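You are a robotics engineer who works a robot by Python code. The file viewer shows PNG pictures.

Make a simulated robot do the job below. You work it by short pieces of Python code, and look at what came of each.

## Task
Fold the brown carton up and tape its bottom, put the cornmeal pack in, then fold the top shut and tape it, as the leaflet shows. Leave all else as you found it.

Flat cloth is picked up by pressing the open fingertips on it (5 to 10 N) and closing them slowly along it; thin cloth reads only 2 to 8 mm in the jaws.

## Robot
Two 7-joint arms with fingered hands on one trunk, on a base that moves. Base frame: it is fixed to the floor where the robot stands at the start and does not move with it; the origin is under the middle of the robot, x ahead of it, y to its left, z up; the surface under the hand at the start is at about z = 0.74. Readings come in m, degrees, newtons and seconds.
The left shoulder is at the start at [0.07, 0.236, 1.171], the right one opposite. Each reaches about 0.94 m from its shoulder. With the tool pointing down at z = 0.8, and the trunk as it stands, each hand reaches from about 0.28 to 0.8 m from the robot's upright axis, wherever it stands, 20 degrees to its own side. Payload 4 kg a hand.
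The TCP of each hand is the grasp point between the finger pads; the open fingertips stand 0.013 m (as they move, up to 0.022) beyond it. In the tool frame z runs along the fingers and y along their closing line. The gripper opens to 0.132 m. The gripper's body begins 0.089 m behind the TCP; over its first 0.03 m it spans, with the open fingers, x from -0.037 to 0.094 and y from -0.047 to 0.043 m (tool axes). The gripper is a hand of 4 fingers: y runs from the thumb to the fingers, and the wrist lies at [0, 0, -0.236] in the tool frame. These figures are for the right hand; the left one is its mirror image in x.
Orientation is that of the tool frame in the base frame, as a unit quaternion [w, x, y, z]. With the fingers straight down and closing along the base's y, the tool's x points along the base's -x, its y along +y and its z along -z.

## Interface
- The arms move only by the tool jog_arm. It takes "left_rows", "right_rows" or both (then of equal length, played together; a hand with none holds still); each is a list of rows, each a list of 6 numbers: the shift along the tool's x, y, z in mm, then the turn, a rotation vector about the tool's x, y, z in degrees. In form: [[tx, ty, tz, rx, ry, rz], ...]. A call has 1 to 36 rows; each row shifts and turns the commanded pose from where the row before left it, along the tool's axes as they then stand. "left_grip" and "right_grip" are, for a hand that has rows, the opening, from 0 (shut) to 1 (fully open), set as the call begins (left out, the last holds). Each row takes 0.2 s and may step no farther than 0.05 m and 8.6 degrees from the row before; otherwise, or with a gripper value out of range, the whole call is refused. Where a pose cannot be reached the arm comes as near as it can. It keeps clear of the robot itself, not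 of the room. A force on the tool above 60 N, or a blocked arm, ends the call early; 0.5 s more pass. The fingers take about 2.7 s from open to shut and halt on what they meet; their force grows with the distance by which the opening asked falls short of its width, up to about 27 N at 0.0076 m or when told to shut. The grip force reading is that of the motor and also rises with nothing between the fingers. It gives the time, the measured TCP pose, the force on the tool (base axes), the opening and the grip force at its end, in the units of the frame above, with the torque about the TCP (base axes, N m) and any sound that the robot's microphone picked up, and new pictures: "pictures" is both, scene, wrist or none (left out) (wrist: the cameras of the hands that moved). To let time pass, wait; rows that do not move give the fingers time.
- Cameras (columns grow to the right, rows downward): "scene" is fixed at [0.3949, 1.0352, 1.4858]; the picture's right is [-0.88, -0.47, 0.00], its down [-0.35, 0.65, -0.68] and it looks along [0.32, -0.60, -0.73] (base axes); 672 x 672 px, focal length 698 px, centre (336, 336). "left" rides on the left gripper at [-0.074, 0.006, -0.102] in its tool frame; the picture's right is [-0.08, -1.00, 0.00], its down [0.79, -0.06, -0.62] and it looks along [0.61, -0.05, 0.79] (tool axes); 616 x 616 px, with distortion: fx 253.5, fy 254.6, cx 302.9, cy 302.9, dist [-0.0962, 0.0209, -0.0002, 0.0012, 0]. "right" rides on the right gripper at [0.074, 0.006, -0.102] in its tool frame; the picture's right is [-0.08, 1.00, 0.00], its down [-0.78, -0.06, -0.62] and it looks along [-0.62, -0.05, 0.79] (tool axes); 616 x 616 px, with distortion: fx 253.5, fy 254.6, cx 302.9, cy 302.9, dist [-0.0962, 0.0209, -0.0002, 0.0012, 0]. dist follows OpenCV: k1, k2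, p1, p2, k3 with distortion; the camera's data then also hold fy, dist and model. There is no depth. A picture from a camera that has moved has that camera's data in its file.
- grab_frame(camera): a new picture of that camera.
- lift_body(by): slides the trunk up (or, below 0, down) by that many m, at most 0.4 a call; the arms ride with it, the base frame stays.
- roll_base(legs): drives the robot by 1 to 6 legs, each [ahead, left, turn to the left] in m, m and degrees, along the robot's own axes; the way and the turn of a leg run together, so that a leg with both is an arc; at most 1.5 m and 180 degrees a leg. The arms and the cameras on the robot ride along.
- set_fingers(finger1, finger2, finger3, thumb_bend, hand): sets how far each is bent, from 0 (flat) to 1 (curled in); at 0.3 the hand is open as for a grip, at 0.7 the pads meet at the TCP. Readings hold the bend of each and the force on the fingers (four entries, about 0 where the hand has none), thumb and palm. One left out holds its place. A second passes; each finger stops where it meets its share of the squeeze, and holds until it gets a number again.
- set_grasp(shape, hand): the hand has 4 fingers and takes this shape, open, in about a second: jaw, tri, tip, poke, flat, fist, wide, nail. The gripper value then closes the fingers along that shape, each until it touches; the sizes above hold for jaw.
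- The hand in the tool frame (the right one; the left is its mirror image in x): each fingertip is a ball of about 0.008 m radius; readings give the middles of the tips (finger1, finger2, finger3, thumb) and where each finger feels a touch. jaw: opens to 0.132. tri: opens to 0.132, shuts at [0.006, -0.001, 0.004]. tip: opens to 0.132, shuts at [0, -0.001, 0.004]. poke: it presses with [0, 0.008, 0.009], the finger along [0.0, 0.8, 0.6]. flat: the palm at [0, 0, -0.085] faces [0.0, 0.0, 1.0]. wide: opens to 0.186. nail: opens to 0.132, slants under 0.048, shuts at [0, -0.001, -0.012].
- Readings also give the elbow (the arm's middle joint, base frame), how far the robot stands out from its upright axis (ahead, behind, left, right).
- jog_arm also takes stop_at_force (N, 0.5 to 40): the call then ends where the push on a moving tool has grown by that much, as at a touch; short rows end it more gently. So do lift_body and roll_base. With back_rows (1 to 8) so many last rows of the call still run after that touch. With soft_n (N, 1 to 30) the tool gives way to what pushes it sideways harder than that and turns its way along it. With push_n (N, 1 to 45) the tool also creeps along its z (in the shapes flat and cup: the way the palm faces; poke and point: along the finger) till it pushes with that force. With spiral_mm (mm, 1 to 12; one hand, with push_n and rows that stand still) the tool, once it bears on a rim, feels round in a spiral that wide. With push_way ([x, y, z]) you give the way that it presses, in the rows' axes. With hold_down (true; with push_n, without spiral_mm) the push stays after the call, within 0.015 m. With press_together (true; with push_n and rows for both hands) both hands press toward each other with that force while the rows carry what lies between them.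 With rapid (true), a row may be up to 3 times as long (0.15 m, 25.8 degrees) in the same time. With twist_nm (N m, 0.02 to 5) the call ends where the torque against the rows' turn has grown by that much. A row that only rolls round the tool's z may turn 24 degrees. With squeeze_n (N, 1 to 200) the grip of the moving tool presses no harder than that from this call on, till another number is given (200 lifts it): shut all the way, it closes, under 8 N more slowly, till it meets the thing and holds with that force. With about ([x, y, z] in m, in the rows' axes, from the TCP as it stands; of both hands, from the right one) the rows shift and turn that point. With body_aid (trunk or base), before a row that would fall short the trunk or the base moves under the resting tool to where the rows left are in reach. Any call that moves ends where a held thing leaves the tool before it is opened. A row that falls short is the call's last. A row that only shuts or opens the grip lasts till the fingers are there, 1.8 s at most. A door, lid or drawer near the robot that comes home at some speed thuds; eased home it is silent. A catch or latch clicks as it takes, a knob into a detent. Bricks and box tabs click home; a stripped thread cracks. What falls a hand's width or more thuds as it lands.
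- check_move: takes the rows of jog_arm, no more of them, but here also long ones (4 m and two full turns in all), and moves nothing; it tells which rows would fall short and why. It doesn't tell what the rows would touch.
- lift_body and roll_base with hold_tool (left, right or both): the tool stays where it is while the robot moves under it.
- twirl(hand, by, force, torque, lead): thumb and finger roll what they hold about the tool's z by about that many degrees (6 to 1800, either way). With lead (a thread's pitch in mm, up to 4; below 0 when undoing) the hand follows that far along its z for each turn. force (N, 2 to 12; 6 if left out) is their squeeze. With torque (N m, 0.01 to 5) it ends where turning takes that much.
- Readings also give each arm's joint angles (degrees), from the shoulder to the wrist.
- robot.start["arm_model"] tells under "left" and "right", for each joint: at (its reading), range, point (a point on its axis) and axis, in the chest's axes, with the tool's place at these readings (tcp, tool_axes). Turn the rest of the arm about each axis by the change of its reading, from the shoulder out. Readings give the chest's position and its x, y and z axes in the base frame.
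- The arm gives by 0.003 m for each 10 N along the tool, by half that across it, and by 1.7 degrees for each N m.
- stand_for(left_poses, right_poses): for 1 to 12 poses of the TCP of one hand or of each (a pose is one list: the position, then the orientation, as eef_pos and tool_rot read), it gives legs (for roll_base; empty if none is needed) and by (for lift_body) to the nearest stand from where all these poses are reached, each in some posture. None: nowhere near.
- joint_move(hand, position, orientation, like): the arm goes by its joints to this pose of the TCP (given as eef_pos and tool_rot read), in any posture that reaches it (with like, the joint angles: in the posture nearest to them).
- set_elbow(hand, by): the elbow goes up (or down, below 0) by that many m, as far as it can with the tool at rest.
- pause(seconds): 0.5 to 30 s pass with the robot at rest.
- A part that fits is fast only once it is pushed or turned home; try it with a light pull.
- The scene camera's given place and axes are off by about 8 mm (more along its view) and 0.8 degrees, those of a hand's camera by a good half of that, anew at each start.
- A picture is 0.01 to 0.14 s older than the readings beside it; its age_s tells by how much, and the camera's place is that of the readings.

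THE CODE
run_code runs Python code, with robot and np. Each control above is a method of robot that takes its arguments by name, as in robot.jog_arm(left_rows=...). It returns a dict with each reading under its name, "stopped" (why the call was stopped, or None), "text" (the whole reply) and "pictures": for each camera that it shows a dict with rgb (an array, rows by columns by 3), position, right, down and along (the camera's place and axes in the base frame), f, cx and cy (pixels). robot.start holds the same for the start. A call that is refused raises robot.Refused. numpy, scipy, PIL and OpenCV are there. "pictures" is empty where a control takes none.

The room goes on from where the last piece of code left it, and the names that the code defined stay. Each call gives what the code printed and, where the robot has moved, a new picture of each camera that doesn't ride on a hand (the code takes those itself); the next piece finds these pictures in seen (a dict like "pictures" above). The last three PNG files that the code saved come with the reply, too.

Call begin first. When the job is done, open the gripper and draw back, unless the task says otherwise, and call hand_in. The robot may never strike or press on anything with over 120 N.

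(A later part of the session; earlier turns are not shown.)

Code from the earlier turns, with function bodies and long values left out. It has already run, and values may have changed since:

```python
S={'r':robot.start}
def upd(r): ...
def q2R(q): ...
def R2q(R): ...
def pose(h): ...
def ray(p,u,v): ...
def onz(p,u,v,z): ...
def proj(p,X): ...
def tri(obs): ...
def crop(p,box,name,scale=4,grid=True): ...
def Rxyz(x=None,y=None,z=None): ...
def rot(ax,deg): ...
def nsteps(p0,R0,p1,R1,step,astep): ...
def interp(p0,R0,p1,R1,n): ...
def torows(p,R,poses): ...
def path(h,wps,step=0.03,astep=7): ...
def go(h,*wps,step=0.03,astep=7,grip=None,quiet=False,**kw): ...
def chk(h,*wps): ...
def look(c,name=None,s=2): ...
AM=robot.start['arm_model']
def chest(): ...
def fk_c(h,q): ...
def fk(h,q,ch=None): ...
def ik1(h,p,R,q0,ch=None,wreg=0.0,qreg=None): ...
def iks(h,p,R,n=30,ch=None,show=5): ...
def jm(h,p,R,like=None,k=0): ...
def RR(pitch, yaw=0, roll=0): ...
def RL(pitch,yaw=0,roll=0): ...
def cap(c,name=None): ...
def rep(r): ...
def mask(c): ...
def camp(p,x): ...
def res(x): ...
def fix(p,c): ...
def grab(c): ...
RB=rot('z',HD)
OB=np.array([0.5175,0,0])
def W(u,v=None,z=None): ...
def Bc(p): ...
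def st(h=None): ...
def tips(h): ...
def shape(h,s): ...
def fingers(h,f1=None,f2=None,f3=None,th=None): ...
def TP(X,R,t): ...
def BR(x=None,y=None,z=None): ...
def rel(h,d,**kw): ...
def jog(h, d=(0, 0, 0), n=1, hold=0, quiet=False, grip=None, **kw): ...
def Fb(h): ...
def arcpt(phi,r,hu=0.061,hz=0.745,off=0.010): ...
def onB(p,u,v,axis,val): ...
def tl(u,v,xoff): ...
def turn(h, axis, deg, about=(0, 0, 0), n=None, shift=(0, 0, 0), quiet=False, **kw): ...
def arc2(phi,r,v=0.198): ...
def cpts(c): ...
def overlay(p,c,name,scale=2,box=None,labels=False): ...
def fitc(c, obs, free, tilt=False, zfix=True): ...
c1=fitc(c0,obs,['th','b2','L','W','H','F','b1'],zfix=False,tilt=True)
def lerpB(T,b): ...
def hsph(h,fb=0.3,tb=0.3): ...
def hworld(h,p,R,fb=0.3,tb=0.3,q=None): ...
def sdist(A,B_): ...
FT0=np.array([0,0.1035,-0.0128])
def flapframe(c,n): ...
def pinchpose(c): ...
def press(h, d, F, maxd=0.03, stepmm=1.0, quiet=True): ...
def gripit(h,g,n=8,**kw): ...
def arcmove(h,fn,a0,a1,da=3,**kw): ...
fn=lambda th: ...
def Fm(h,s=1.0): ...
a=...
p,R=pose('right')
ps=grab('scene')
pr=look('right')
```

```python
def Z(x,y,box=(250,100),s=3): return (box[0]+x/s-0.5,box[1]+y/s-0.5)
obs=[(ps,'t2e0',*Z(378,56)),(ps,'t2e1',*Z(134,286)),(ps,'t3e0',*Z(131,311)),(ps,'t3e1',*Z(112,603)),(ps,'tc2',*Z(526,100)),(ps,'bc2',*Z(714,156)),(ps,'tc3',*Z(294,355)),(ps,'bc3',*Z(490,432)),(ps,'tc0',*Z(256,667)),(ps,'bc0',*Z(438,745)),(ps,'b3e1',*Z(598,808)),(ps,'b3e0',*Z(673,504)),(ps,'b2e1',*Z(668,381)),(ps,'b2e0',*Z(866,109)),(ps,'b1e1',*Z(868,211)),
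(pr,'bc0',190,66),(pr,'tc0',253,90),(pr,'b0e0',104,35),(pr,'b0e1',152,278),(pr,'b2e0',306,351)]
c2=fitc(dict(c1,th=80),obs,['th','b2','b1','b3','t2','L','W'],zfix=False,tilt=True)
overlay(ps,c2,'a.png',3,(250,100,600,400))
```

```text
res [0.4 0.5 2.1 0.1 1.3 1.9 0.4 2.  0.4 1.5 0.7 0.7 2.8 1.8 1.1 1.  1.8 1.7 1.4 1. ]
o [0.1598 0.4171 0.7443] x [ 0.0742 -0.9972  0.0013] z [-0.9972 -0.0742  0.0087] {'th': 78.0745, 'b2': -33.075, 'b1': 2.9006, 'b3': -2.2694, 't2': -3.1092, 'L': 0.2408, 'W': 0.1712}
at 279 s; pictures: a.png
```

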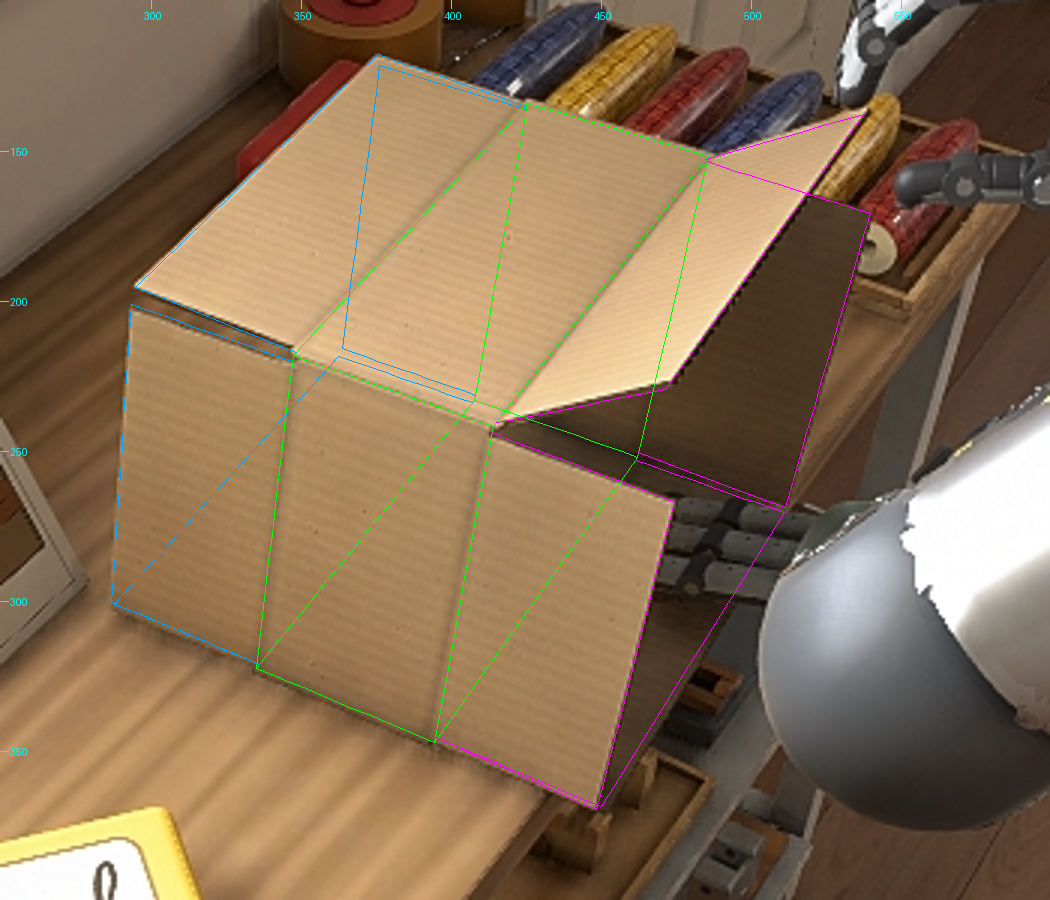

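```python
fn=lambda th: pinchpose(dict(c2,th=th))
p,R=fn(78); go('right',(p-0.06*R[:,2],R),quiet=True); go('right',(p,R),step=0.01,stop_at_force=3)
gripit('right',0,squeeze_n=18); a=78
for b_ in [100,113,125,105,90]:
    r=arcmove('right',fn,a,b_,2.5); a=b_
    print(a,Bc(pose('right')[0])-Bc(fn(a)[0]),Fm('right'),Fb('left').round(1),S['r']['right_finger forces'])
    if r['stopped'] or np.linalg.norm(Fb('right'))>14: break
gripit('right',0.3)
p,R=pose('right'); go('right',(p-0.06*R[:,2],R))
ps=grab('scene'); pr=grab('right'); overlay(ps,dict(c2,th=90),'a.png',3,(250,100,600,400))
```

```text
right B [0.0311 0.1762 0.9455] z [ 0.76  0.4  -0.52] y [0.55 0.04 0.83] F [-0.3  0.3 -0.4] w 0.04 gf 0.0 ff [0.1, 0.1, 0.1, 0.1, 0.0, 0.1]
right B [0.0315 0.1759 0.9449] z [ 0.75  0.4  -0.52] y [0.55 0.04 0.83] F [ 1.8  0.5 -1.2] w 0.0016 gf 17.4 ff [4.3, 4.4, 5.6, 0.0, 15.1, 0.0]
100 [ 0.0002 -0.0027  0.0003] [ 1.  -0.3 -0.8] [-0.2 -1.3 11.4] [4.4, 4.2, 6.9, 0.0, 15.9, 0.0]
113 [ 0.0007 -0.0026  0.0004] [ 0.6 -0.2 -1.3] [ 0.1 -0.6 10.8] [4.3, 4.4, 7.5, 0.0, 15.7, 0.1]
125 [ 0.0001 -0.0014 -0.0002] [ 0.9 -0.4 -1. ] [-0.1  0.3  9.4] [4.0, 4.1, 8.1, 0.0, 16.0, 0.1]
105 [-0.0003 -0.0023  0.0008] [ 0.3 -0.9 -0.2] [ 0.8 -0.2 11.1] [3.5, 4.0, 8.7, 0.1, 15.6, 0.0]
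90 [-0.0004 -0.0025 -0.0003] [ 0.5  0.2 -1.7] [-0.4  0.4 10.7] [3.5, 3.7, 8.3, 0.0, 15.8, 0.1]
right B [0.0287 0.2101 0.9489] z [ 0.76  0.39 -0.52] y [0.55 0.04 0.83] F [ 0.3  0.2 -1.2] w 0.0391 gf 0.0 ff [0.0, 0.0, 0.1, 0.0, 0.1, 0.0]
right B [-0.0167  0.1855  0.9797] z [ 0.76  0.39 -0.52] y [0.55 0.04 0.83] F [-0.7  0.1  0.3] w 0.0395 gf 0.0 ff [0.1, 0.0, 0.1, 0.1, 0.0, 0.0]
at 305 s; pictures: scene, a.png
```

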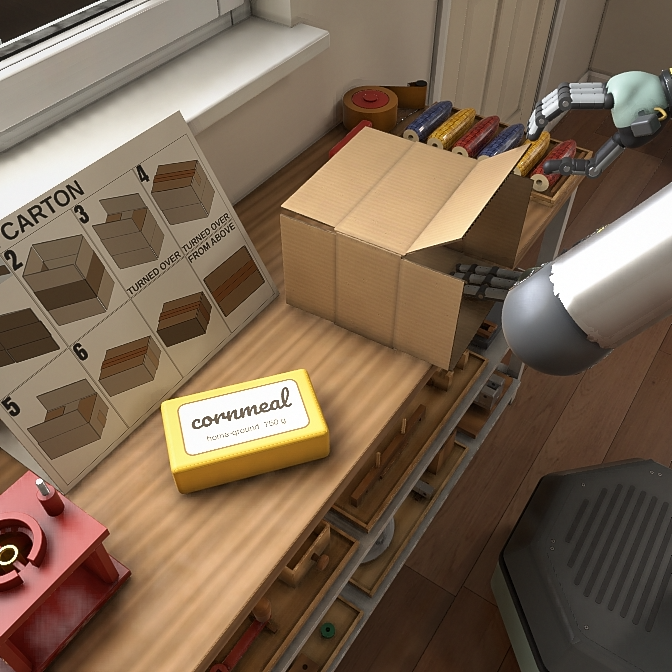

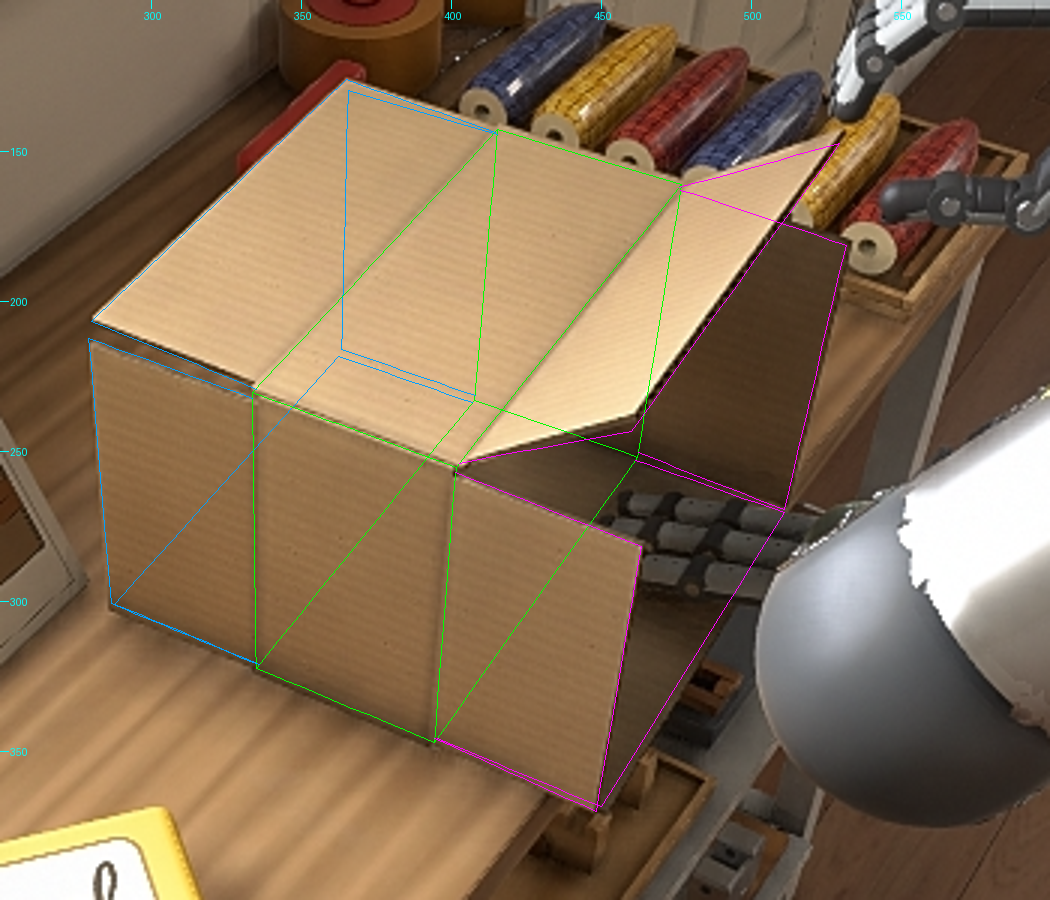

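```python
c3=dict(c2,th=90,b2=-37)
jog('left',(0,0,0.03),n=3)
p,R=pose('left'); go('left',(p+RB@[-0.10,0,0.03],R))
go('right',(W(-0.10,0.10,0.95),RR(20,10,-45)),(W(-0.09,0.13,0.85),RR(0,4.25,0)),grip=0.35)
go('left',(W(-0.11,0.33,0.80),RL(25,4.25,45)),(W(-0.10,0.39,0.85),RL(0,4.25,0)),grip=0.35)
print(S['r']['left_joint angles'],S['r']['right_joint angles'])
pl=look('left'); pr=look('right'); ps=grab('scene'); overlay(pl,c3,'left.png'); overlay(pr,c3,'right.png')
```

```text
STOPPED: stopped in row 3 (left hand): the held thing left the tool; the commanded pose is now the measured one
>> stopped in row 3 (left hand): the held thing left the tool; the commanded pose is now the measured one
left B [-0.0236  0.2356  0.6994] z [ 0.5   0.04 -0.87] y [0.87 0.06 0.5 ] F [-0.1 -0.   0.1] w 0.1831 gf 0.0 ff [0.0, 0.0, 0.0, 0.0, 0.1, 0.0]
left B [-0.1238  0.2375  0.7288] z [ 0.5   0.04 -0.87] y [0.86 0.06 0.5 ] F [ 0.3  0.4 -0.1] w 0.1841 gf 0.0 ff [0.0, 0.1, 0.0, 0.1, 0.0, 0.0]
right B [-0.0904  0.1315  0.8514] z [ 1.    0.08 -0.  ] y [ 0.08 -1.   -0.  ] F [-1.5 -0.8  2.5] w 0.0454 gf 0.1 ff [0.0, 0.1, 0.0, 0.0, 0.0, 0.0]
>> left hand out of reach, approached as far as the arm can: row 5 (row 5: joint 3, 7 at its end (1 is at the shoulder); short by 0.01 m and 5.0 degrees)
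left B [-0.1163  0.281   0.764 ] z [ 0.73 -0.   -0.69] y [0.63 0.41 0.66] F [ 1.3 -0.6  0. ] w 0.0654 gf 0.0 ff [0.0, 0.0, 0.0, 0.0, 0.0, 0.0]
  off by 0.1398 79.0
[61.0, 8.5, -147.9, 115.3, -0.1, -98.4, 170.5] [-27.2, 18.7, -59.2, 97.6, 61.5, 23.5, 101.5]
at 313 s; pictures: scene, left.png, right.png
```

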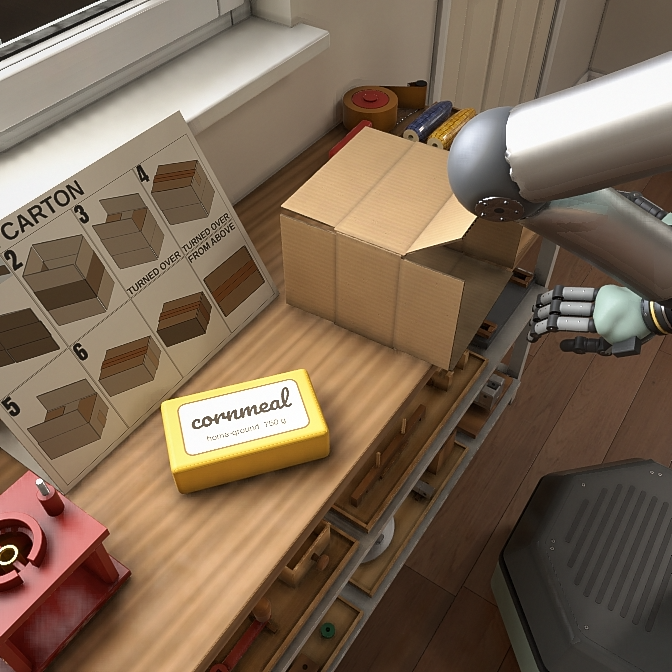

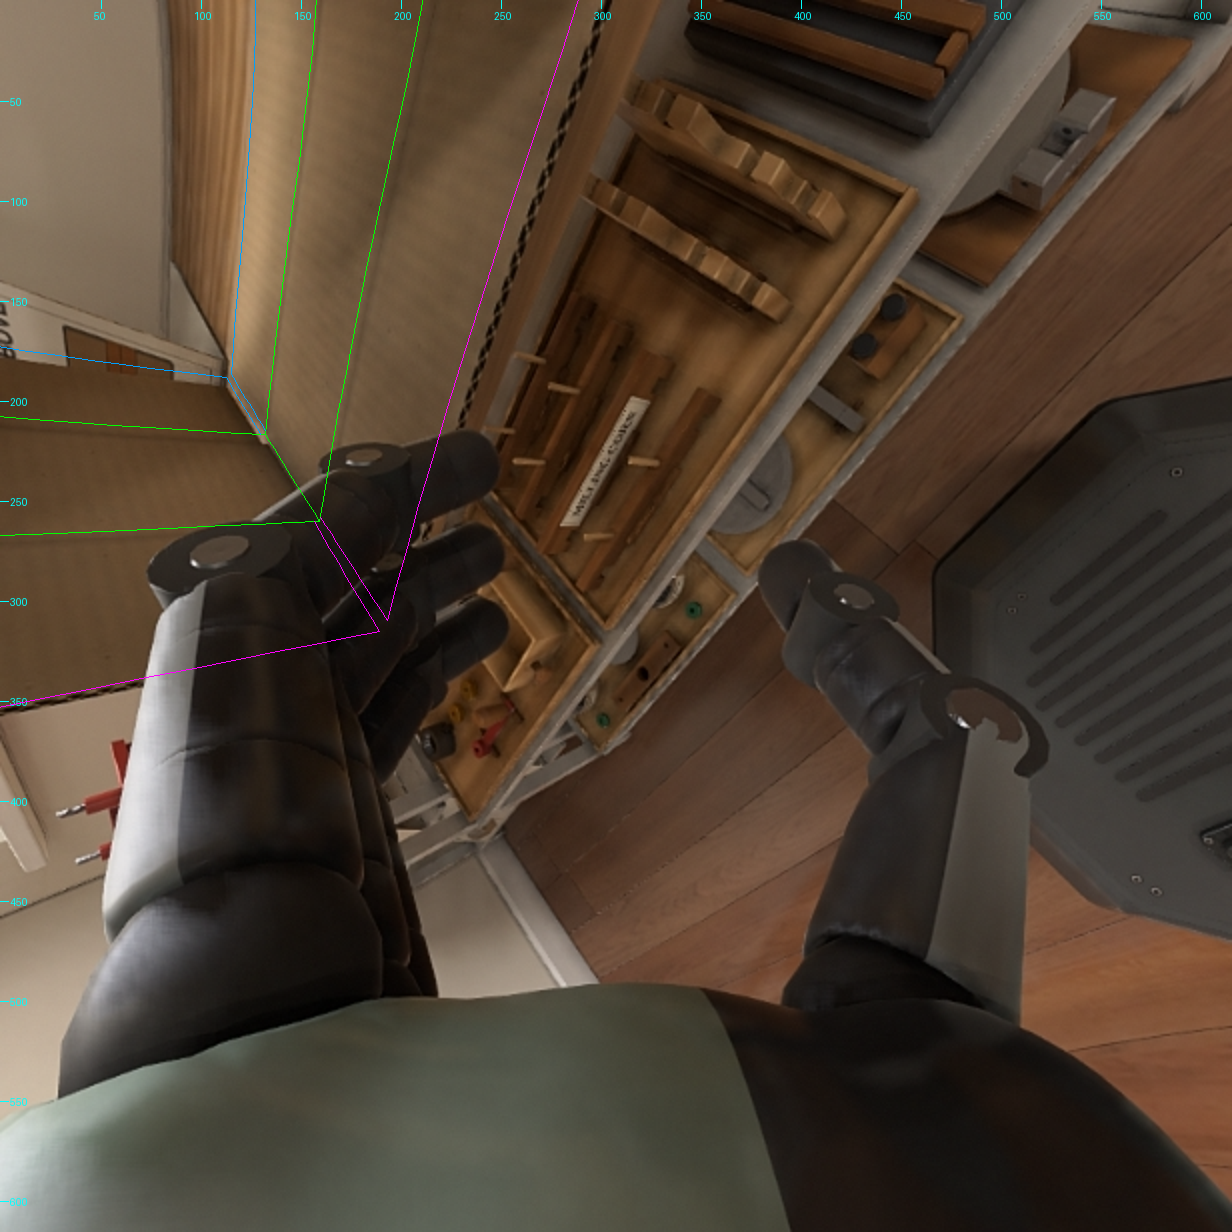

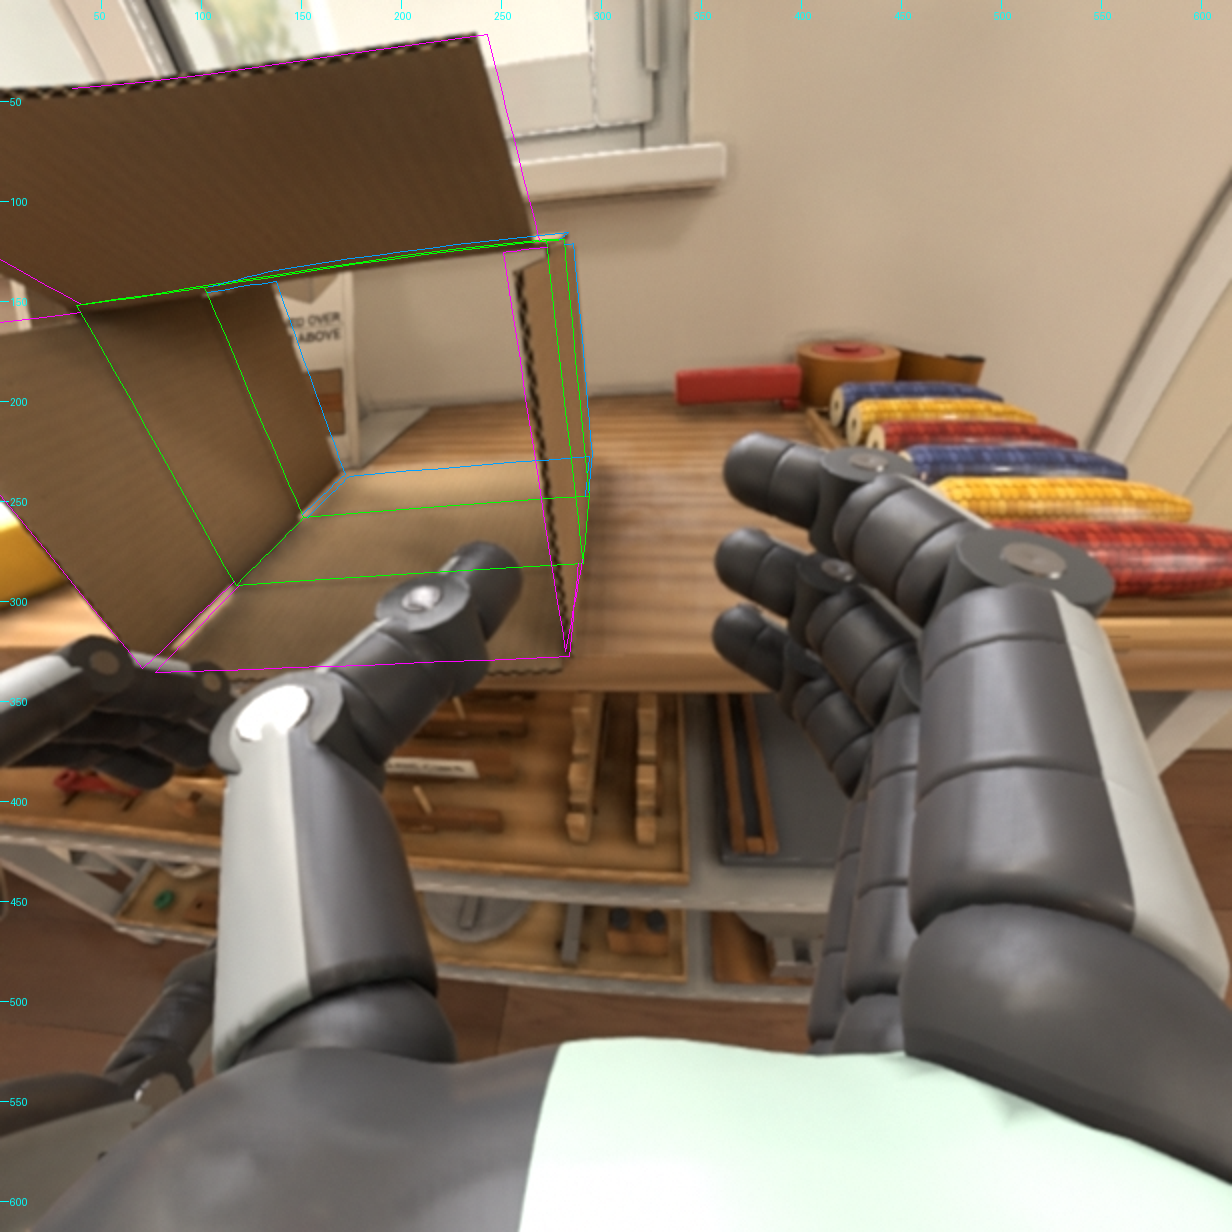

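```python
def jq(h): return np.array(S['r'][h+'_joint angles'])
def elb(h,by):
    r=upd(robot.set_elbow(hand=h,by=by)); rep(r); print(jq(h),Bc(r[h+'_elbow'])); return r
print(Bc(S['r']['left_elbow']))
elb('left',-0.15); st()
```

```text
[-0.0699  0.4795  1.13  ]
>> left hand out of reach, approached as far as the arm can: row 1
[  60.9    8.6 -147.8  115.3   -0.1  -98.4  170.6] [-0.0699  0.4795  1.13  ]
left B [-0.1163  0.2809  0.764 ] z [ 0.73 -0.   -0.69] y [0.63 0.4  0.66] F [0.4 0.3 0. ] w 0.0468 gf 0.0 ff [0.0, 0.0, 0.0, 0.0, 0.0, 0.0]
right B [-0.0905  0.1308  0.8521] z [1.   0.07 0.  ] y [ 0.07 -1.    0.  ] F [-0.3 -0.1 -0.5] w 0.0458 gf 0.0 ff [0.0, 0.0, 0.0, 0.0, 0.0, 0.0]
at 314 s; pictures: scene
```

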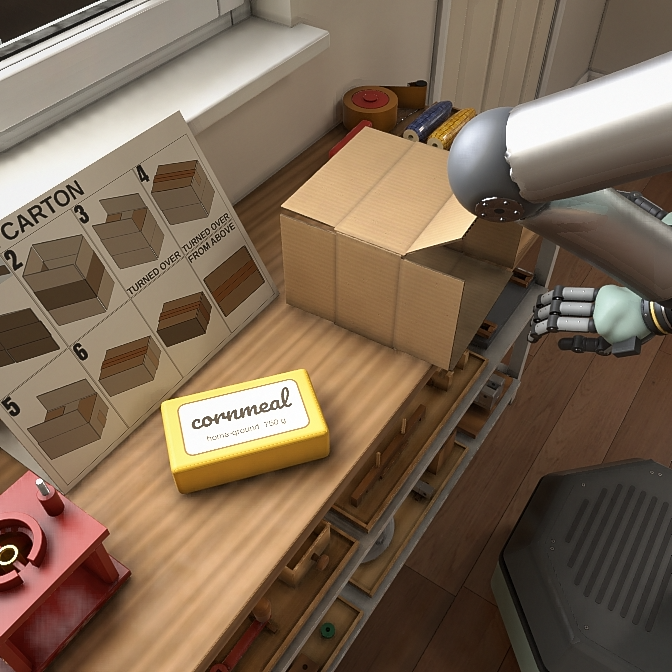

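```python
def simjm(h,q1,n=10,fb=0.5,tb=0.5):
    q0=jq(h); oh='left' if h=='right' else 'right'; O=hworld(oh,*pose(oh),0.3,0.3,jq(oh))
    for t in np.linspace(0,1,n+1):
        q=q0+(np.array(q1)-q0)*t; p,R,pts=fk(h,q); A=hworld(h,p,R,fb,tb,q)
        print(round(t,2),Bc(p).round(3),'max u',(A[:,0]+A[:,3]).max().round(3),'min z',(A[:,2]-A[:,3]).min().round(3),'elbow',Bc(pts[3]).round(2),'other',sdist(A,O)[0])
tgt=(W(-0.12,0.45,0.85),RL(10,4.25,0))
o=iks('left',*tgt)
simjm('left',o[0][1])
```

```text
23 [-41.  36. -46. 112.  61.  13. 111.] elbow [0.06 0.68 1.08]
22 [-40.  36. -47. 112.  62.  12. 111.] elbow [0.06 0.68 1.08]
20 [-46.  31. -38. 113.  54.  15. 109.] elbow [0.03 0.66 1.09]
20 [-39.  37. -49. 112.  64.  12. 112.] elbow [0.07 0.68 1.08]
19 [-47.  30. -35. 113.  51.  16. 108.] elbow [0.02 0.65 1.09]
0.0 [-0.118  0.278  0.765] max u -0.019 min z 0.726 elbow [-0.07  0.48  1.13] other 0.005
0.1 [-0.196  0.202  0.742] max u -0.057 min z 0.715 elbow [-0.11  0.49  1.09] other -0.032
0.2 [-0.247  0.127  0.75 ] max u -0.1 min z 0.729 elbow [-0.15  0.5   1.05] other -0.033
0.3 [-0.263  0.065  0.776] max u -0.149 min z 0.743 elbow [-0.2   0.51  1.02] other -0.047
0.4 [-0.245  0.03   0.804] max u -0.185 min z 0.763 elbow [-0.25  0.53  1.  ] other -0.049
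0.5 [-0.203  0.031  0.823] max u -0.156 min z 0.776 elbow [-0.3   0.54  0.99] other -0.044
0.6 [-0.154  0.069  0.827] max u -0.113 min z 0.779 elbow [-0.36  0.56  0.99] other -0.039
0.7 [-0.115  0.142  0.823] max u -0.079 min z 0.774 elbow [-0.41  0.57  1.  ] other -0.004
0.8 [-0.095  0.24   0.818] max u -0.067 min z 0.772 elbow [-0.46  0.59  1.02] other -0.014
0.9 [-0.098  0.347  0.825] max u -0.077 min z 0.784 elbow [-0.5   0.6   1.05] other 0.078
1.0 [-0.12  0.45  0.85] max u -0.105 min z 0.804 elbow [-0.54  0.62  1.08] other 0.173
at 314 s; pictures: none, as the robot has not moved
```

```python
go('right',(W(-0.09,0.02,0.87),RR(0,4.25,0)),quiet=True)
Rq=RL(56,0,90)
chk('left',(W(-0.12,0.29,0.76),Rq),(W(-0.12,0.45,0.80),Rq),(W(-0.08,0.62,0.88),RL(45,10,70)))
go('left',(W(-0.12,0.29,0.76),Rq),(W(-0.12,0.45,0.80),Rq)); print(jq('left'),Bc(S['r']['left_elbow']))
```

```text
6 rows: left hand would fall short: row 4, 5, 6 (row 4: joint 3, 7 at its end (1 is at the shoulder); short by 0.07 m and 0.0 degrees; another posture of the arm reaches the last pose; with body_aid the robot looks for a place from which the rows are in reach)
left fingertips at the last pose, as now bent (base frame): [[0.538, 0.615, 0.901], [0.531, 0.636, 0.896], [0.524, 0.658, 0.89], [0.488, 0.612, 0.854]]
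>> left hand out of reach, approached as far as the arm can: row 8 (row 8: joint 3, 7 at its end (1 is at the shoulder); short by 0.011 m and 1.0 degrees)
left B [-0.1228  0.3845  0.7861] z [ 0.56  0.01 -0.83] y [ 0.83 -0.    0.56] F [0.2 0.  0.1] w 0.0473 gf 0.2 ff [0.0, 0.0, 0.1, 0.0, 0.1, 0.0]
  off by 0.067 0.7
[  72.6   24.5 -147.8  128.5  -31.5  -83.1  171.3] [-0.061   0.5721  1.2026]
at 317 s; pictures: scene
```

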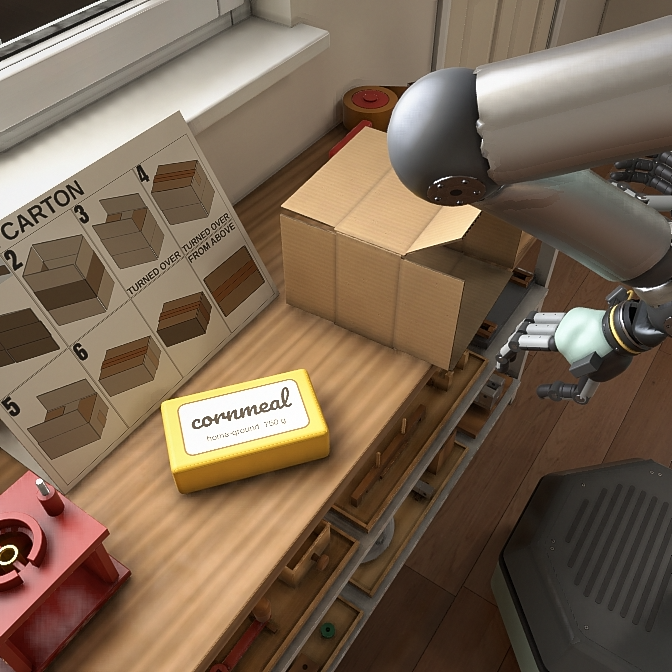

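```python
def jac(h,q):
    pp,RR_,pts,ax=fk_c(h,q); return np.vstack([np.cross(ax,pp-pts).T,0.25*ax.T])
def selfmotion(h,p,R,q0,sgn,n=60,ds=6):
    out=[]; q,e=ik1(h,p,R,q0); prev=None; rg=np.array(AM[h]['range'])
    for i in range(n):
        v=np.linalg.svd(jac(h,q))[2][-1]
        if prev is None: v=v*np.sign(v[2])*sgn
        elif v@prev<0: v=-v
        prev=v; q2,e=ik1(h,p,R,q+v*ds)
        if e>2e-3 or np.abs(q2-q).max()<0.5: break
        q=q2; out.append(q)
    return out
p,R=pose('left')
sm=selfmotion('left',p,R,jq('left'),+1)
for q in sm[::4]: print(q.round(),Bc(fk('left',q)[2][3]).round(2))
```

```text
at 317 s; pictures: none, as the robot has not moved
```

```python
def clear(h,q,O,ztop=1.0):
    p,R,pts=fk(h,q); A=hworld(h,p,R,0.5,0.5); pb=(pts-OB)@RB
    A=np.vstack([A[::3],A[-8:],[list(pb[4]+(pb[3]-pb[4])*t)+[0.055] for t in np.linspace(0,1,5)]])
    d1=np.maximum(-0.03-(A[:,0]+A[:,3]),(A[:,2]-A[:,3])-ztop).min()     # in front of the bench or above its things
    cb=Bc(chest()[0]); d2=(np.linalg.norm(A[:,:2]-cb[:2],axis=1)-A[:,3]-0.13).min()
    d3=sdist(A,O)[0]; d4=(0.38-(A[:,0]+A[:,3])).min(); d5=(A[:,2]-A[:,3]).min()-0.5
    return min(d1,d2,d3,d4,d5)
def planj(h,q1,tries=150,ztop=1.0,sig=30):
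    oh='left' if h=='right' else 'right'; O=hworld(oh,*pose(oh),0.3,0.3,jq(oh)); q0=jq(h); rg=np.array(AM[h]['range']); rs=np.random.RandomState(1)
    def sc(qm): return min(clear(h,a+(b-a)*t,O,ztop) for a,b in ((q0,qm),(qm,q1)) for t in np.linspace(0.15,0.95,7))
    best=(q0+q1)/2; bs=sc(best)
    for i in range(tries):
        qm=np.clip(best+rs.randn(7)*sig*rs.rand(),rg[:,0]+8,rg[:,1]-8); s=sc(qm)
        if s>bs: best,bs=qm,s
        if bs>0.06: break
    print('clearance',round(bs,3),best.round(),'start',round(clear(h,q0,O,ztop),3),'end',round(clear(h,q1,O,ztop),3)); return best
def jgo(h,q1,maxstep=30):
    q0=jq(h); n=int(np.ceil(np.abs(q1-q0).max()/maxstep))
    for i in range(1,n+1):
        q=q0+(q1-q0)*i/n; p,R,_=fk(h,q); U,_,Vt=np.linalg.svd(R); R=U@Vt
        r=upd(robot.joint_move(hand=h,position=[float(a) for a in p],orientation=[float(a) for a in R2q(R)],like=[float(a) for a in q])); rep(r)
        print(Bc(pose(h)[0]).round(3),jq(h),'dq',np.abs(jq(h)-q).max().round())
        if r['stopped'] or np.abs(jq(h)-q).max()>30: break
tgt=(W(-0.10,0.55,0.88),RL(10,4.25,0))
q1=iks('left',*tgt)[0][1]
qm=planj('left',q1)
simjm('left',qm,5)
```

```text
19 [-47.  49. -35. 116.  61.   8. 123.] elbow [0.08 0.74 1.14]
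15 [-39.  54. -46. 115.  69.   5. 126.] elbow [0.12 0.76 1.14]
14 [-52.  43. -24. 116.  51.  11. 120.] elbow [0.05 0.72 1.14]
12 [-54.  -6.  22. 118. -17.  17.  97.] elbow [-0.05  0.48  1.09]
12 [-54.  -5.  21. 118. -16.  17.  98.] elbow [-0.05  0.49  1.1 ]
clearance 0.063 [   7.   90. -134.   64.  -28.  -78.  125.] start 0.048 end 0.055
0.0 [-0.124  0.384  0.787] max u -0.009 min z 0.752 elbow [-0.06  0.57  1.2 ] other 0.191
0.2 [-0.166  0.518  0.711] max u -0.077 min z 0.679 elbow [-0.13  0.64  1.16] other 0.308
0.4 [-0.266  0.696  0.681] max u -0.159 min z 0.655 elbow [-0.21  0.7   1.14] other 0.445
0.6 [-0.402  0.891  0.736] max u -0.238 min z 0.697 elbow [-0.29  0.74  1.17] other 0.585
0.8 [-0.525  1.069  0.898] max u -0.3 min z 0.809 elbow [-0.35  0.77  1.22] other 0.717
1.0 [-0.578  1.194  1.149] max u -0.331 min z 1.028 elbow [-0.38  0.79  1.3 ] other 0.779
at 317 s; pictures: none, as the robot has not moved
```

```python
_clear=clear
def clear(h,q,O,ztop=1.0):
    p,R,pts=fk(h,q); b=Bc(p); cb=Bc(chest()[0])
    return min(_clear(h,q,O,ztop),0.62-abs(b[1]-cb[1]),b[0]+0.45)
qm=planj('left',q1,tries=300)
simjm('left',qm,5)
```

```text
clearance 0.041 [ -6.  76. -81.  99.  39. -61. 138.] start 0.048 end 0.055
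0.0 [-0.124  0.384  0.787] max u -0.009 min z 0.752 elbow [-0.06  0.57  1.2 ] other 0.191
0.2 [-0.163  0.367  0.739] max u -0.073 min z 0.709 elbow [-0.12  0.62  1.14] other 0.179
0.4 [-0.181  0.403  0.697] max u -0.127 min z 0.671 elbow [-0.2   0.67  1.11] other 0.225
0.6 [-0.196  0.503  0.665] max u -0.132 min z 0.638 elbow [-0.28  0.71  1.12] other 0.325
0.8 [-0.217  0.655  0.668] max u -0.147 min z 0.634 elbow [-0.34  0.74  1.16] other 0.429
1.0 [-0.232  0.826  0.728] max u -0.166 min z 0.686 elbow [-0.37  0.77  1.21] other 0.551
at 317 s; pictures: none, as the robot has not moved
```

```python
jgo('left',qm); 
if np.abs(jq('left')-qm).max()<25: jgo('left',q1)
st()
```

```text
[-0.175  0.385  0.71 ] [  44.9   42.7 -124.1  119.4   -5.8  -76.4  156.8] dq 3.0
[-0.202  0.55   0.661] [  17.2   59.4 -100.7  109.6   18.   -68.4  145.5] dq 4.0
[-0.234  0.828  0.723] [ -8.1  75.9 -79.7  99.   39.5 -60.4 137.7] dq 2.0
[-0.175  0.66   0.699] [-22.8  67.  -62.7 105.3  46.7 -37.8 131.9] dq 2.0
[-0.121  0.561  0.764] [-34.9  58.  -48.5 110.5  52.9 -14.4 127.6] dq 1.0
[-0.101  0.55   0.88 ] [-46.6  49.6 -35.6 116.1  61.4   8.1 123.1] dq 1.0
left B [-0.1006  0.5504  0.8799] z [ 0.98  0.07 -0.17] y [-0.08  1.   -0.  ] F [-0.8 -0.5  0. ] w 0.0471 gf 0.0 ff [0.1, 0.1, 0.1, 0.1, 0.0, 0.0]
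right B [-0.0911  0.0207  0.8707] z [1.   0.08 0.  ] y [ 0.08 -1.    0.  ] F [-0.2  1.   0.9] w 0.0458 gf 0.1 ff [0.0, 0.1, 0.1, 0.0, 0.0, 0.0]
at 326 s; pictures: scene
```

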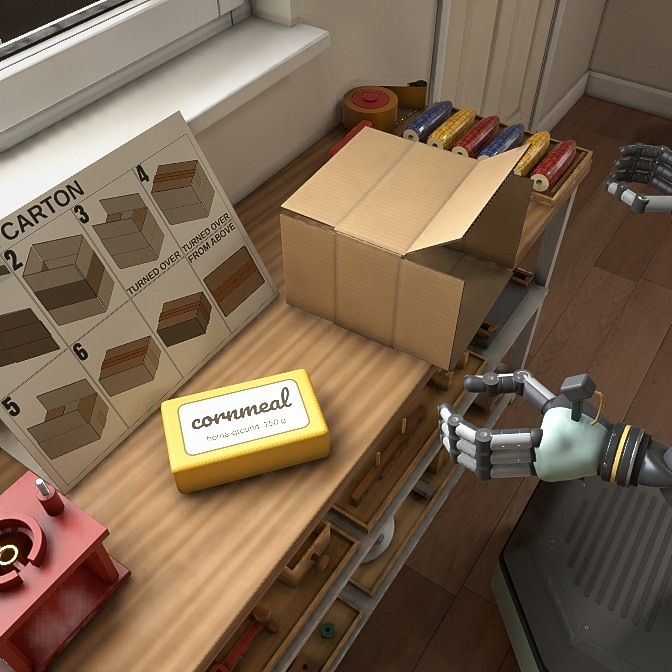

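```python
def chk2(pl_,pr_):
    r=robot.check_move(left_rows=torows(*pose('left'),pl_),right_rows=torows(*pose('right'),pr_)); print(r['text'])
def go2(pl_,pr_,**kw):
    rl=torows(*pose('left'),pl_); rr=torows(*pose('right'),pr_)
    for i in range(0,len(rl),36):
        r=upd(robot.jog_arm(left_rows=rl[i:i+36],right_rows=rr[i:i+36],**kw)); rep(r)
        if r['stopped']: break
    st(); return r
def both(tl_,tr_,step=0.03,astep=6,**kw):
    n=max(nsteps(*pose('left'),*tl_,step,astep),nsteps(*pose('right'),*tr_,step,astep))
    return go2(interp(*pose('left'),*tl_,n),interp(*pose('right'),*tr_,n),**kw)
both((W(-0.07,0.402,0.83),RL(0,4.25)),(W(-0.055,0.160,0.83),RR(0,4.25)))
pl=grab('left'); pr=grab('right'); ps=grab('scene'); overlay(pl,c3,'left.png'); overlay(pr,c3,'right.png'); print(jq('left'),jq('right'))
```

```text
left B [-0.0707  0.4031  0.8284] z [1.   0.07 0.  ] y [-0.07  1.    0.  ] F [0.7 0.4 0.4] w 0.0471 gf 0.1 ff [0.0, 0.0, 0.0, 0.1, 0.0, 0.0]
right B [-0.0531  0.1596  0.8281] z [ 1.    0.08 -0.  ] y [ 0.08 -1.    0.  ] F [-0.4 -0.1  0.4] w 0.0458 gf 0.0 ff [0.0, 0.1, 0.0, 0.0, 0.1, 0.0]
[-30.7  22.5 -45.7  95.8  59.8  23.7 111.8] [-22.   12.6 -57.4  88.8  58.8  22.9 103.1]
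at 328 s; pictures: scene, left.png, right.png
```

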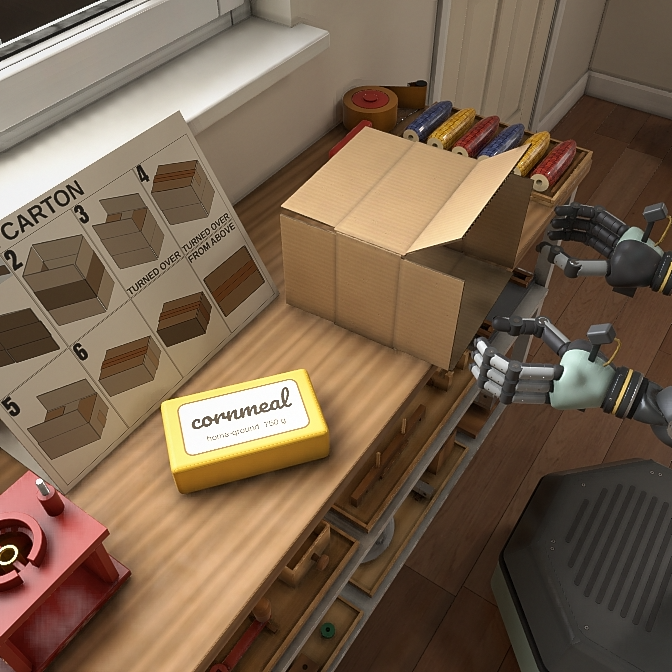

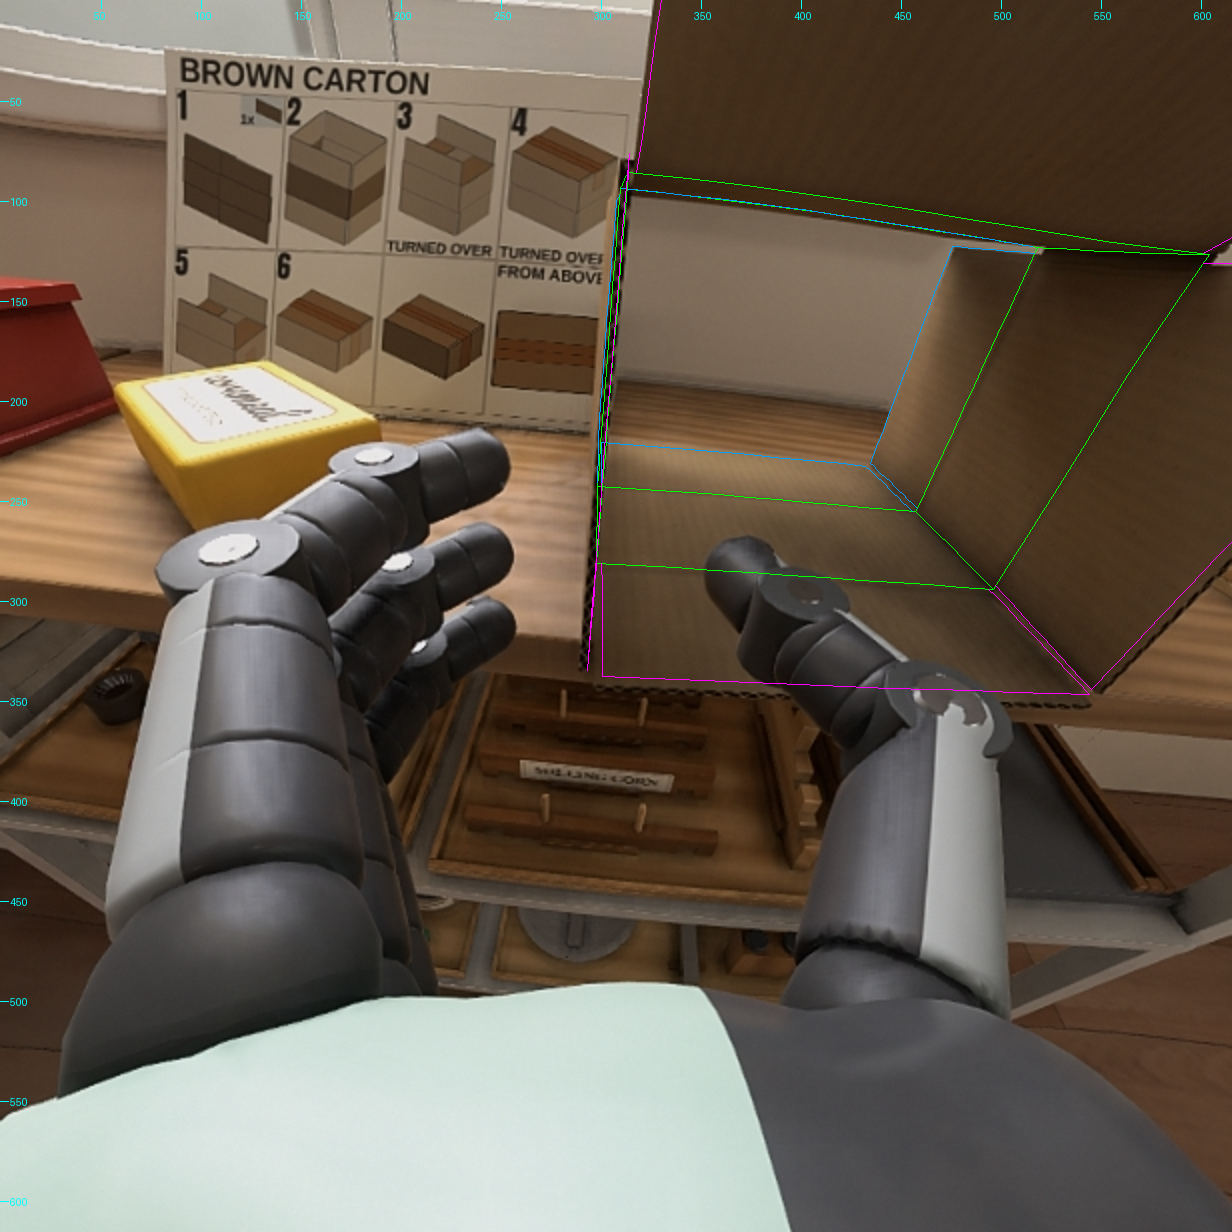

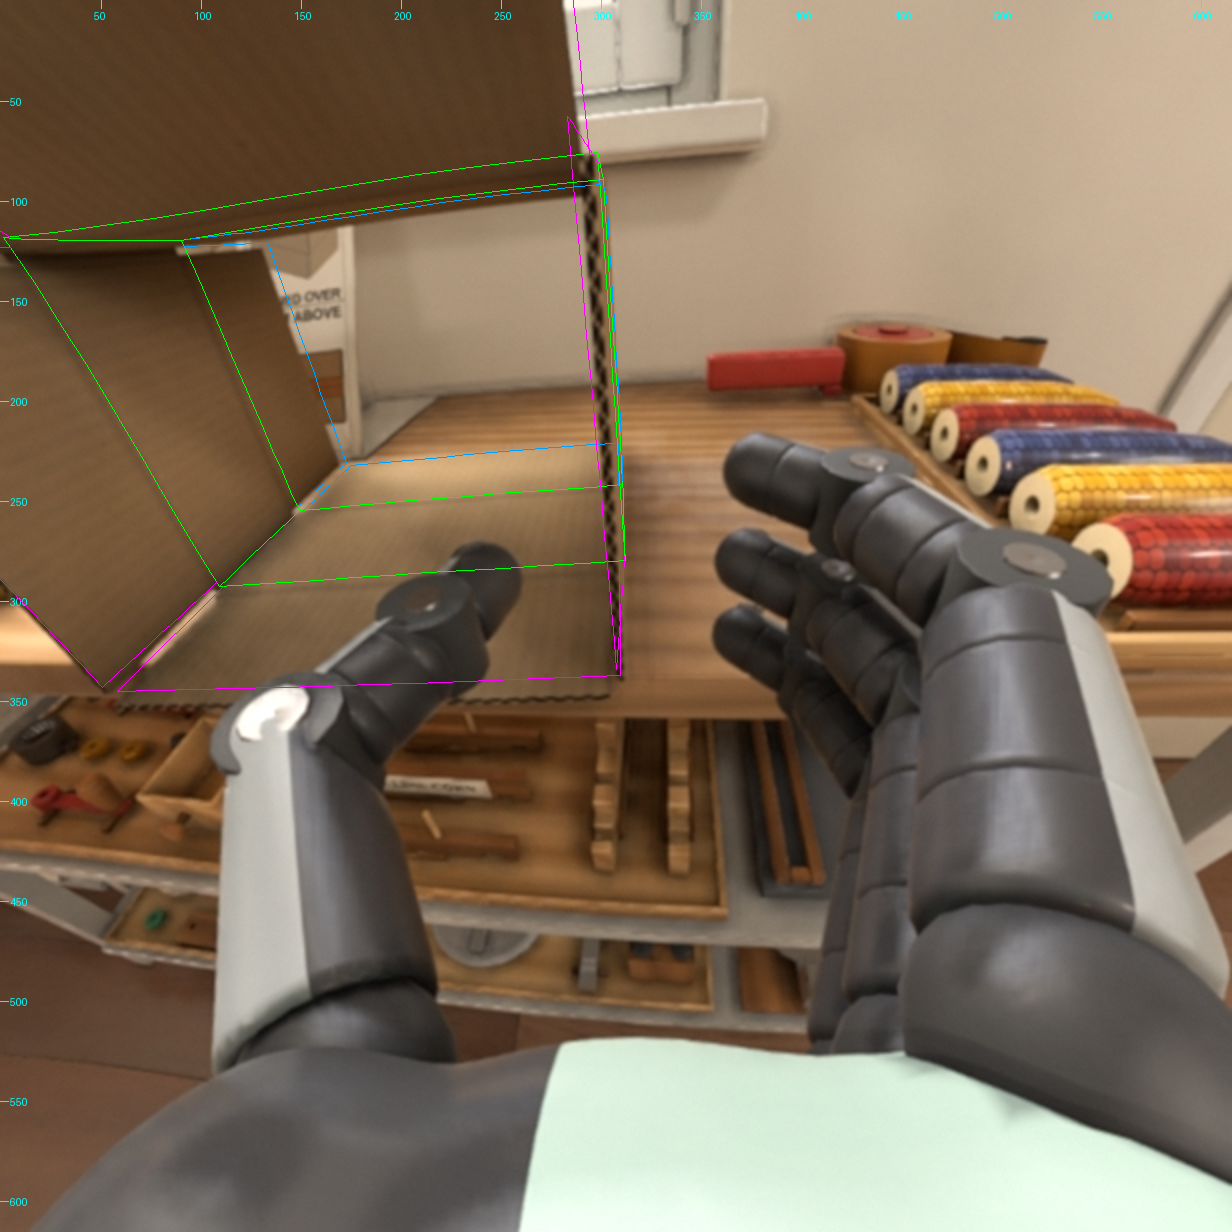

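```python
c3=dict(c3,b1=0,b3=-2,b0=-3)
def midflap(c,n,r):
    r0_,d,f,no=flapframe(c,n); q=cpts(c); return (q[n+'r0']+q[n+'r1'])/2+f*r
XL=midflap(c3,'b3',0.04); XR=midflap(c3,'b1',0.04); print(XL,XR)
both(TP(XL,RL(0,4.25),[0,0,0.004]),TP(XR,RR(0,4.25),[0,0,0.004]),step=0.015,stop_at_force=3)
r=upd(robot.jog_arm(left_rows=[[0]*6]*8,right_rows=[[0]*6]*8,left_grip=0,right_grip=0,squeeze_n=18)); rep(r); st()
def rigid(keys,C0,step=0.025,astep=4):
    # keys: list of (centre in bench frame, rotation in bench frame from the start); both hands ride along
    P0={h:pose(h) for h in ('left','right')}; out={'left':[],'right':[]}; Cp,Qp=np.array(C0,float),np.eye(3); 
    for C1,Q1 in keys:
        n=nsteps(Cp,Qp,np.array(C1,float),Q1,step,astep)
        for Ci,Qi in interp(Cp,Qp,np.array(C1,float),Q1,n):
            Qw=RB@Qi@RB.T
            for h in out: out[h].append((W(Ci)+Qw@(P0[h][0]-W(C0)),Qw@P0[h][1]))
        Cp,Qp=np.array(C1,float),Q1
    return out['left'],out['right']
def cen(c): q=cpts(c); return np.mean([q[f'{e}c{i}'] for e in 'bt' for i in range(4)],0)
C0=cen(c3); print(C0)
Qy=rot('z',-4.25)
keys=[(C0+[0,0,0.04],np.eye(3)),([0.10,0.24,0.92],Qy),([0.13,0.24,0.92],rot('y',60)@Qy),([0.13,0.24,0.895],rot('y',90)@Qy)]
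pl_,pr_=rigid(keys,C0,0.05,8); print(len(pl_)); chk2(pl_,pr_)
```

```text
[0.0224 0.4084 0.8311] [0.0403 0.1669 0.8314]
left B [0.0202 0.4086 0.8308] z [1.   0.07 0.  ] y [-0.07  1.   -0.  ] F [ 0.6  0.5 -0.1] w 0.0471 gf 0.0 ff [0.0, 0.1, 0.0, 0.0, 0.0, 0.1]
right B [0.035  0.1666 0.8315] z [ 1.    0.07 -0.  ] y [ 0.07 -1.    0.  ] F [-0.4  0.3  0.1] w 0.0458 gf 0.0 ff [0.0, 0.0, 0.0, 0.1, 0.0, 0.1]
left B [0.0202 0.4088 0.8308] z [1.   0.07 0.  ] y [-0.07  1.   -0.  ] F [0.2 1.  1. ] w 0.0029 gf 17.7 ff [6.4, 3.5, 4.6, 0.0, 13.4, 0.0]
right B [0.035  0.1663 0.8314] z [ 1.    0.08 -0.  ] y [ 0.08 -1.    0.  ] F [ 0.5 -1.1  0.2] w 0.0004 gf 18.5 ff [4.5, 5.6, 6.4, 0.0, 15.2, 0.1]
[0.1203 0.2936 0.8305]
15
left hand would fall short: row 9, 10, 11, 12, 13, 14, 15 (row 9: the arm would meet the robot's body; short by 0.007 m and 3.0 degrees; another posture of the arm reaches the last pose; with body_aid the robot looks for a place from which the rows are in reach)
right hand would fall short: row 9, 10, 11, 12, 13, 14, 15 (row 9: the arm would meet the robot's body; short by 0.014 m and 7.0 degrees; another posture of the arm reaches the last pose; with body_aid the robot looks for a place from which the rows are in reach)
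left fingertips at the last pose, as now bent (base frame): [[0.712, 0.348, 0.982], [0.689, 0.352, 0.983], [0.666, 0.355, 0.983], [0.687, 0.336, 0.985]]
right fingertips at the last pose, as now bent (base frame): [[0.684, 0.093, 0.986], [0.661, 0.097, 0.985], [0.638, 0.1, 0.985], [0.663, 0.113, 0.987]]
at 337 s; pictures: scene
```

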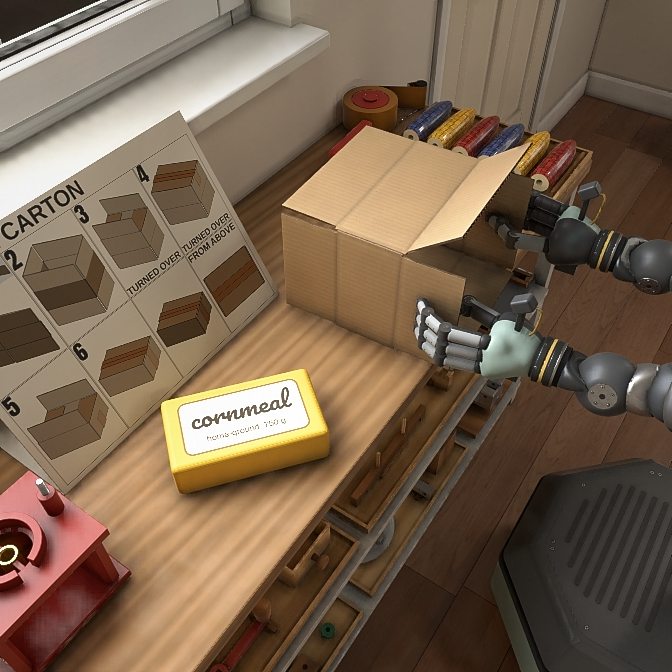

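```python
r=upd(robot.lift_body(by=0.12)); rep(r); st(); print(r['trunk travel left (down, up)'])
C0=C0+[0,0,0.12]
keys=[([0.13,0.25,0.93],Qy),([0.15,0.24,0.915],rot('y',45)@Qy),([0.14,0.24,0.895],rot('y',90)@Qy)]
pl_,pr_=rigid(keys,C0,0.05,8); print(len(pl_)); chk2(pl_,pr_)
```

```text
left B [0.0198 0.4082 0.9508] z [ 1.    0.07 -0.  ] y [-0.07  1.   -0.  ] F [-0.3  2.6 -0.2] w 0.0029 gf 17.9 ff [6.1, 3.8, 5.6, 0.0, 13.2, 0.1]
right B [0.0358 0.167  0.9516] z [ 1.    0.08 -0.  ] y [ 0.08 -1.    0.  ] F [-0.4 -2.1 -0.2] w 0.0004 gf 17.6 ff [4.7, 5.8, 6.5, 0.0, 15.0, 0.0]
[-0.921, 0.019]
13
every row is in reach
left fingertips at the last pose, as now bent (base frame): [[0.722, 0.347, 0.982], [0.699, 0.351, 0.983], [0.677, 0.354, 0.983], [0.697, 0.335, 0.985]]
right fingertips at the last pose, as now bent (base frame): [[0.693, 0.092, 0.984], [0.67, 0.096, 0.984], [0.647, 0.1, 0.984], [0.672, 0.112, 0.986]]
at 339 s; pictures: scene
```

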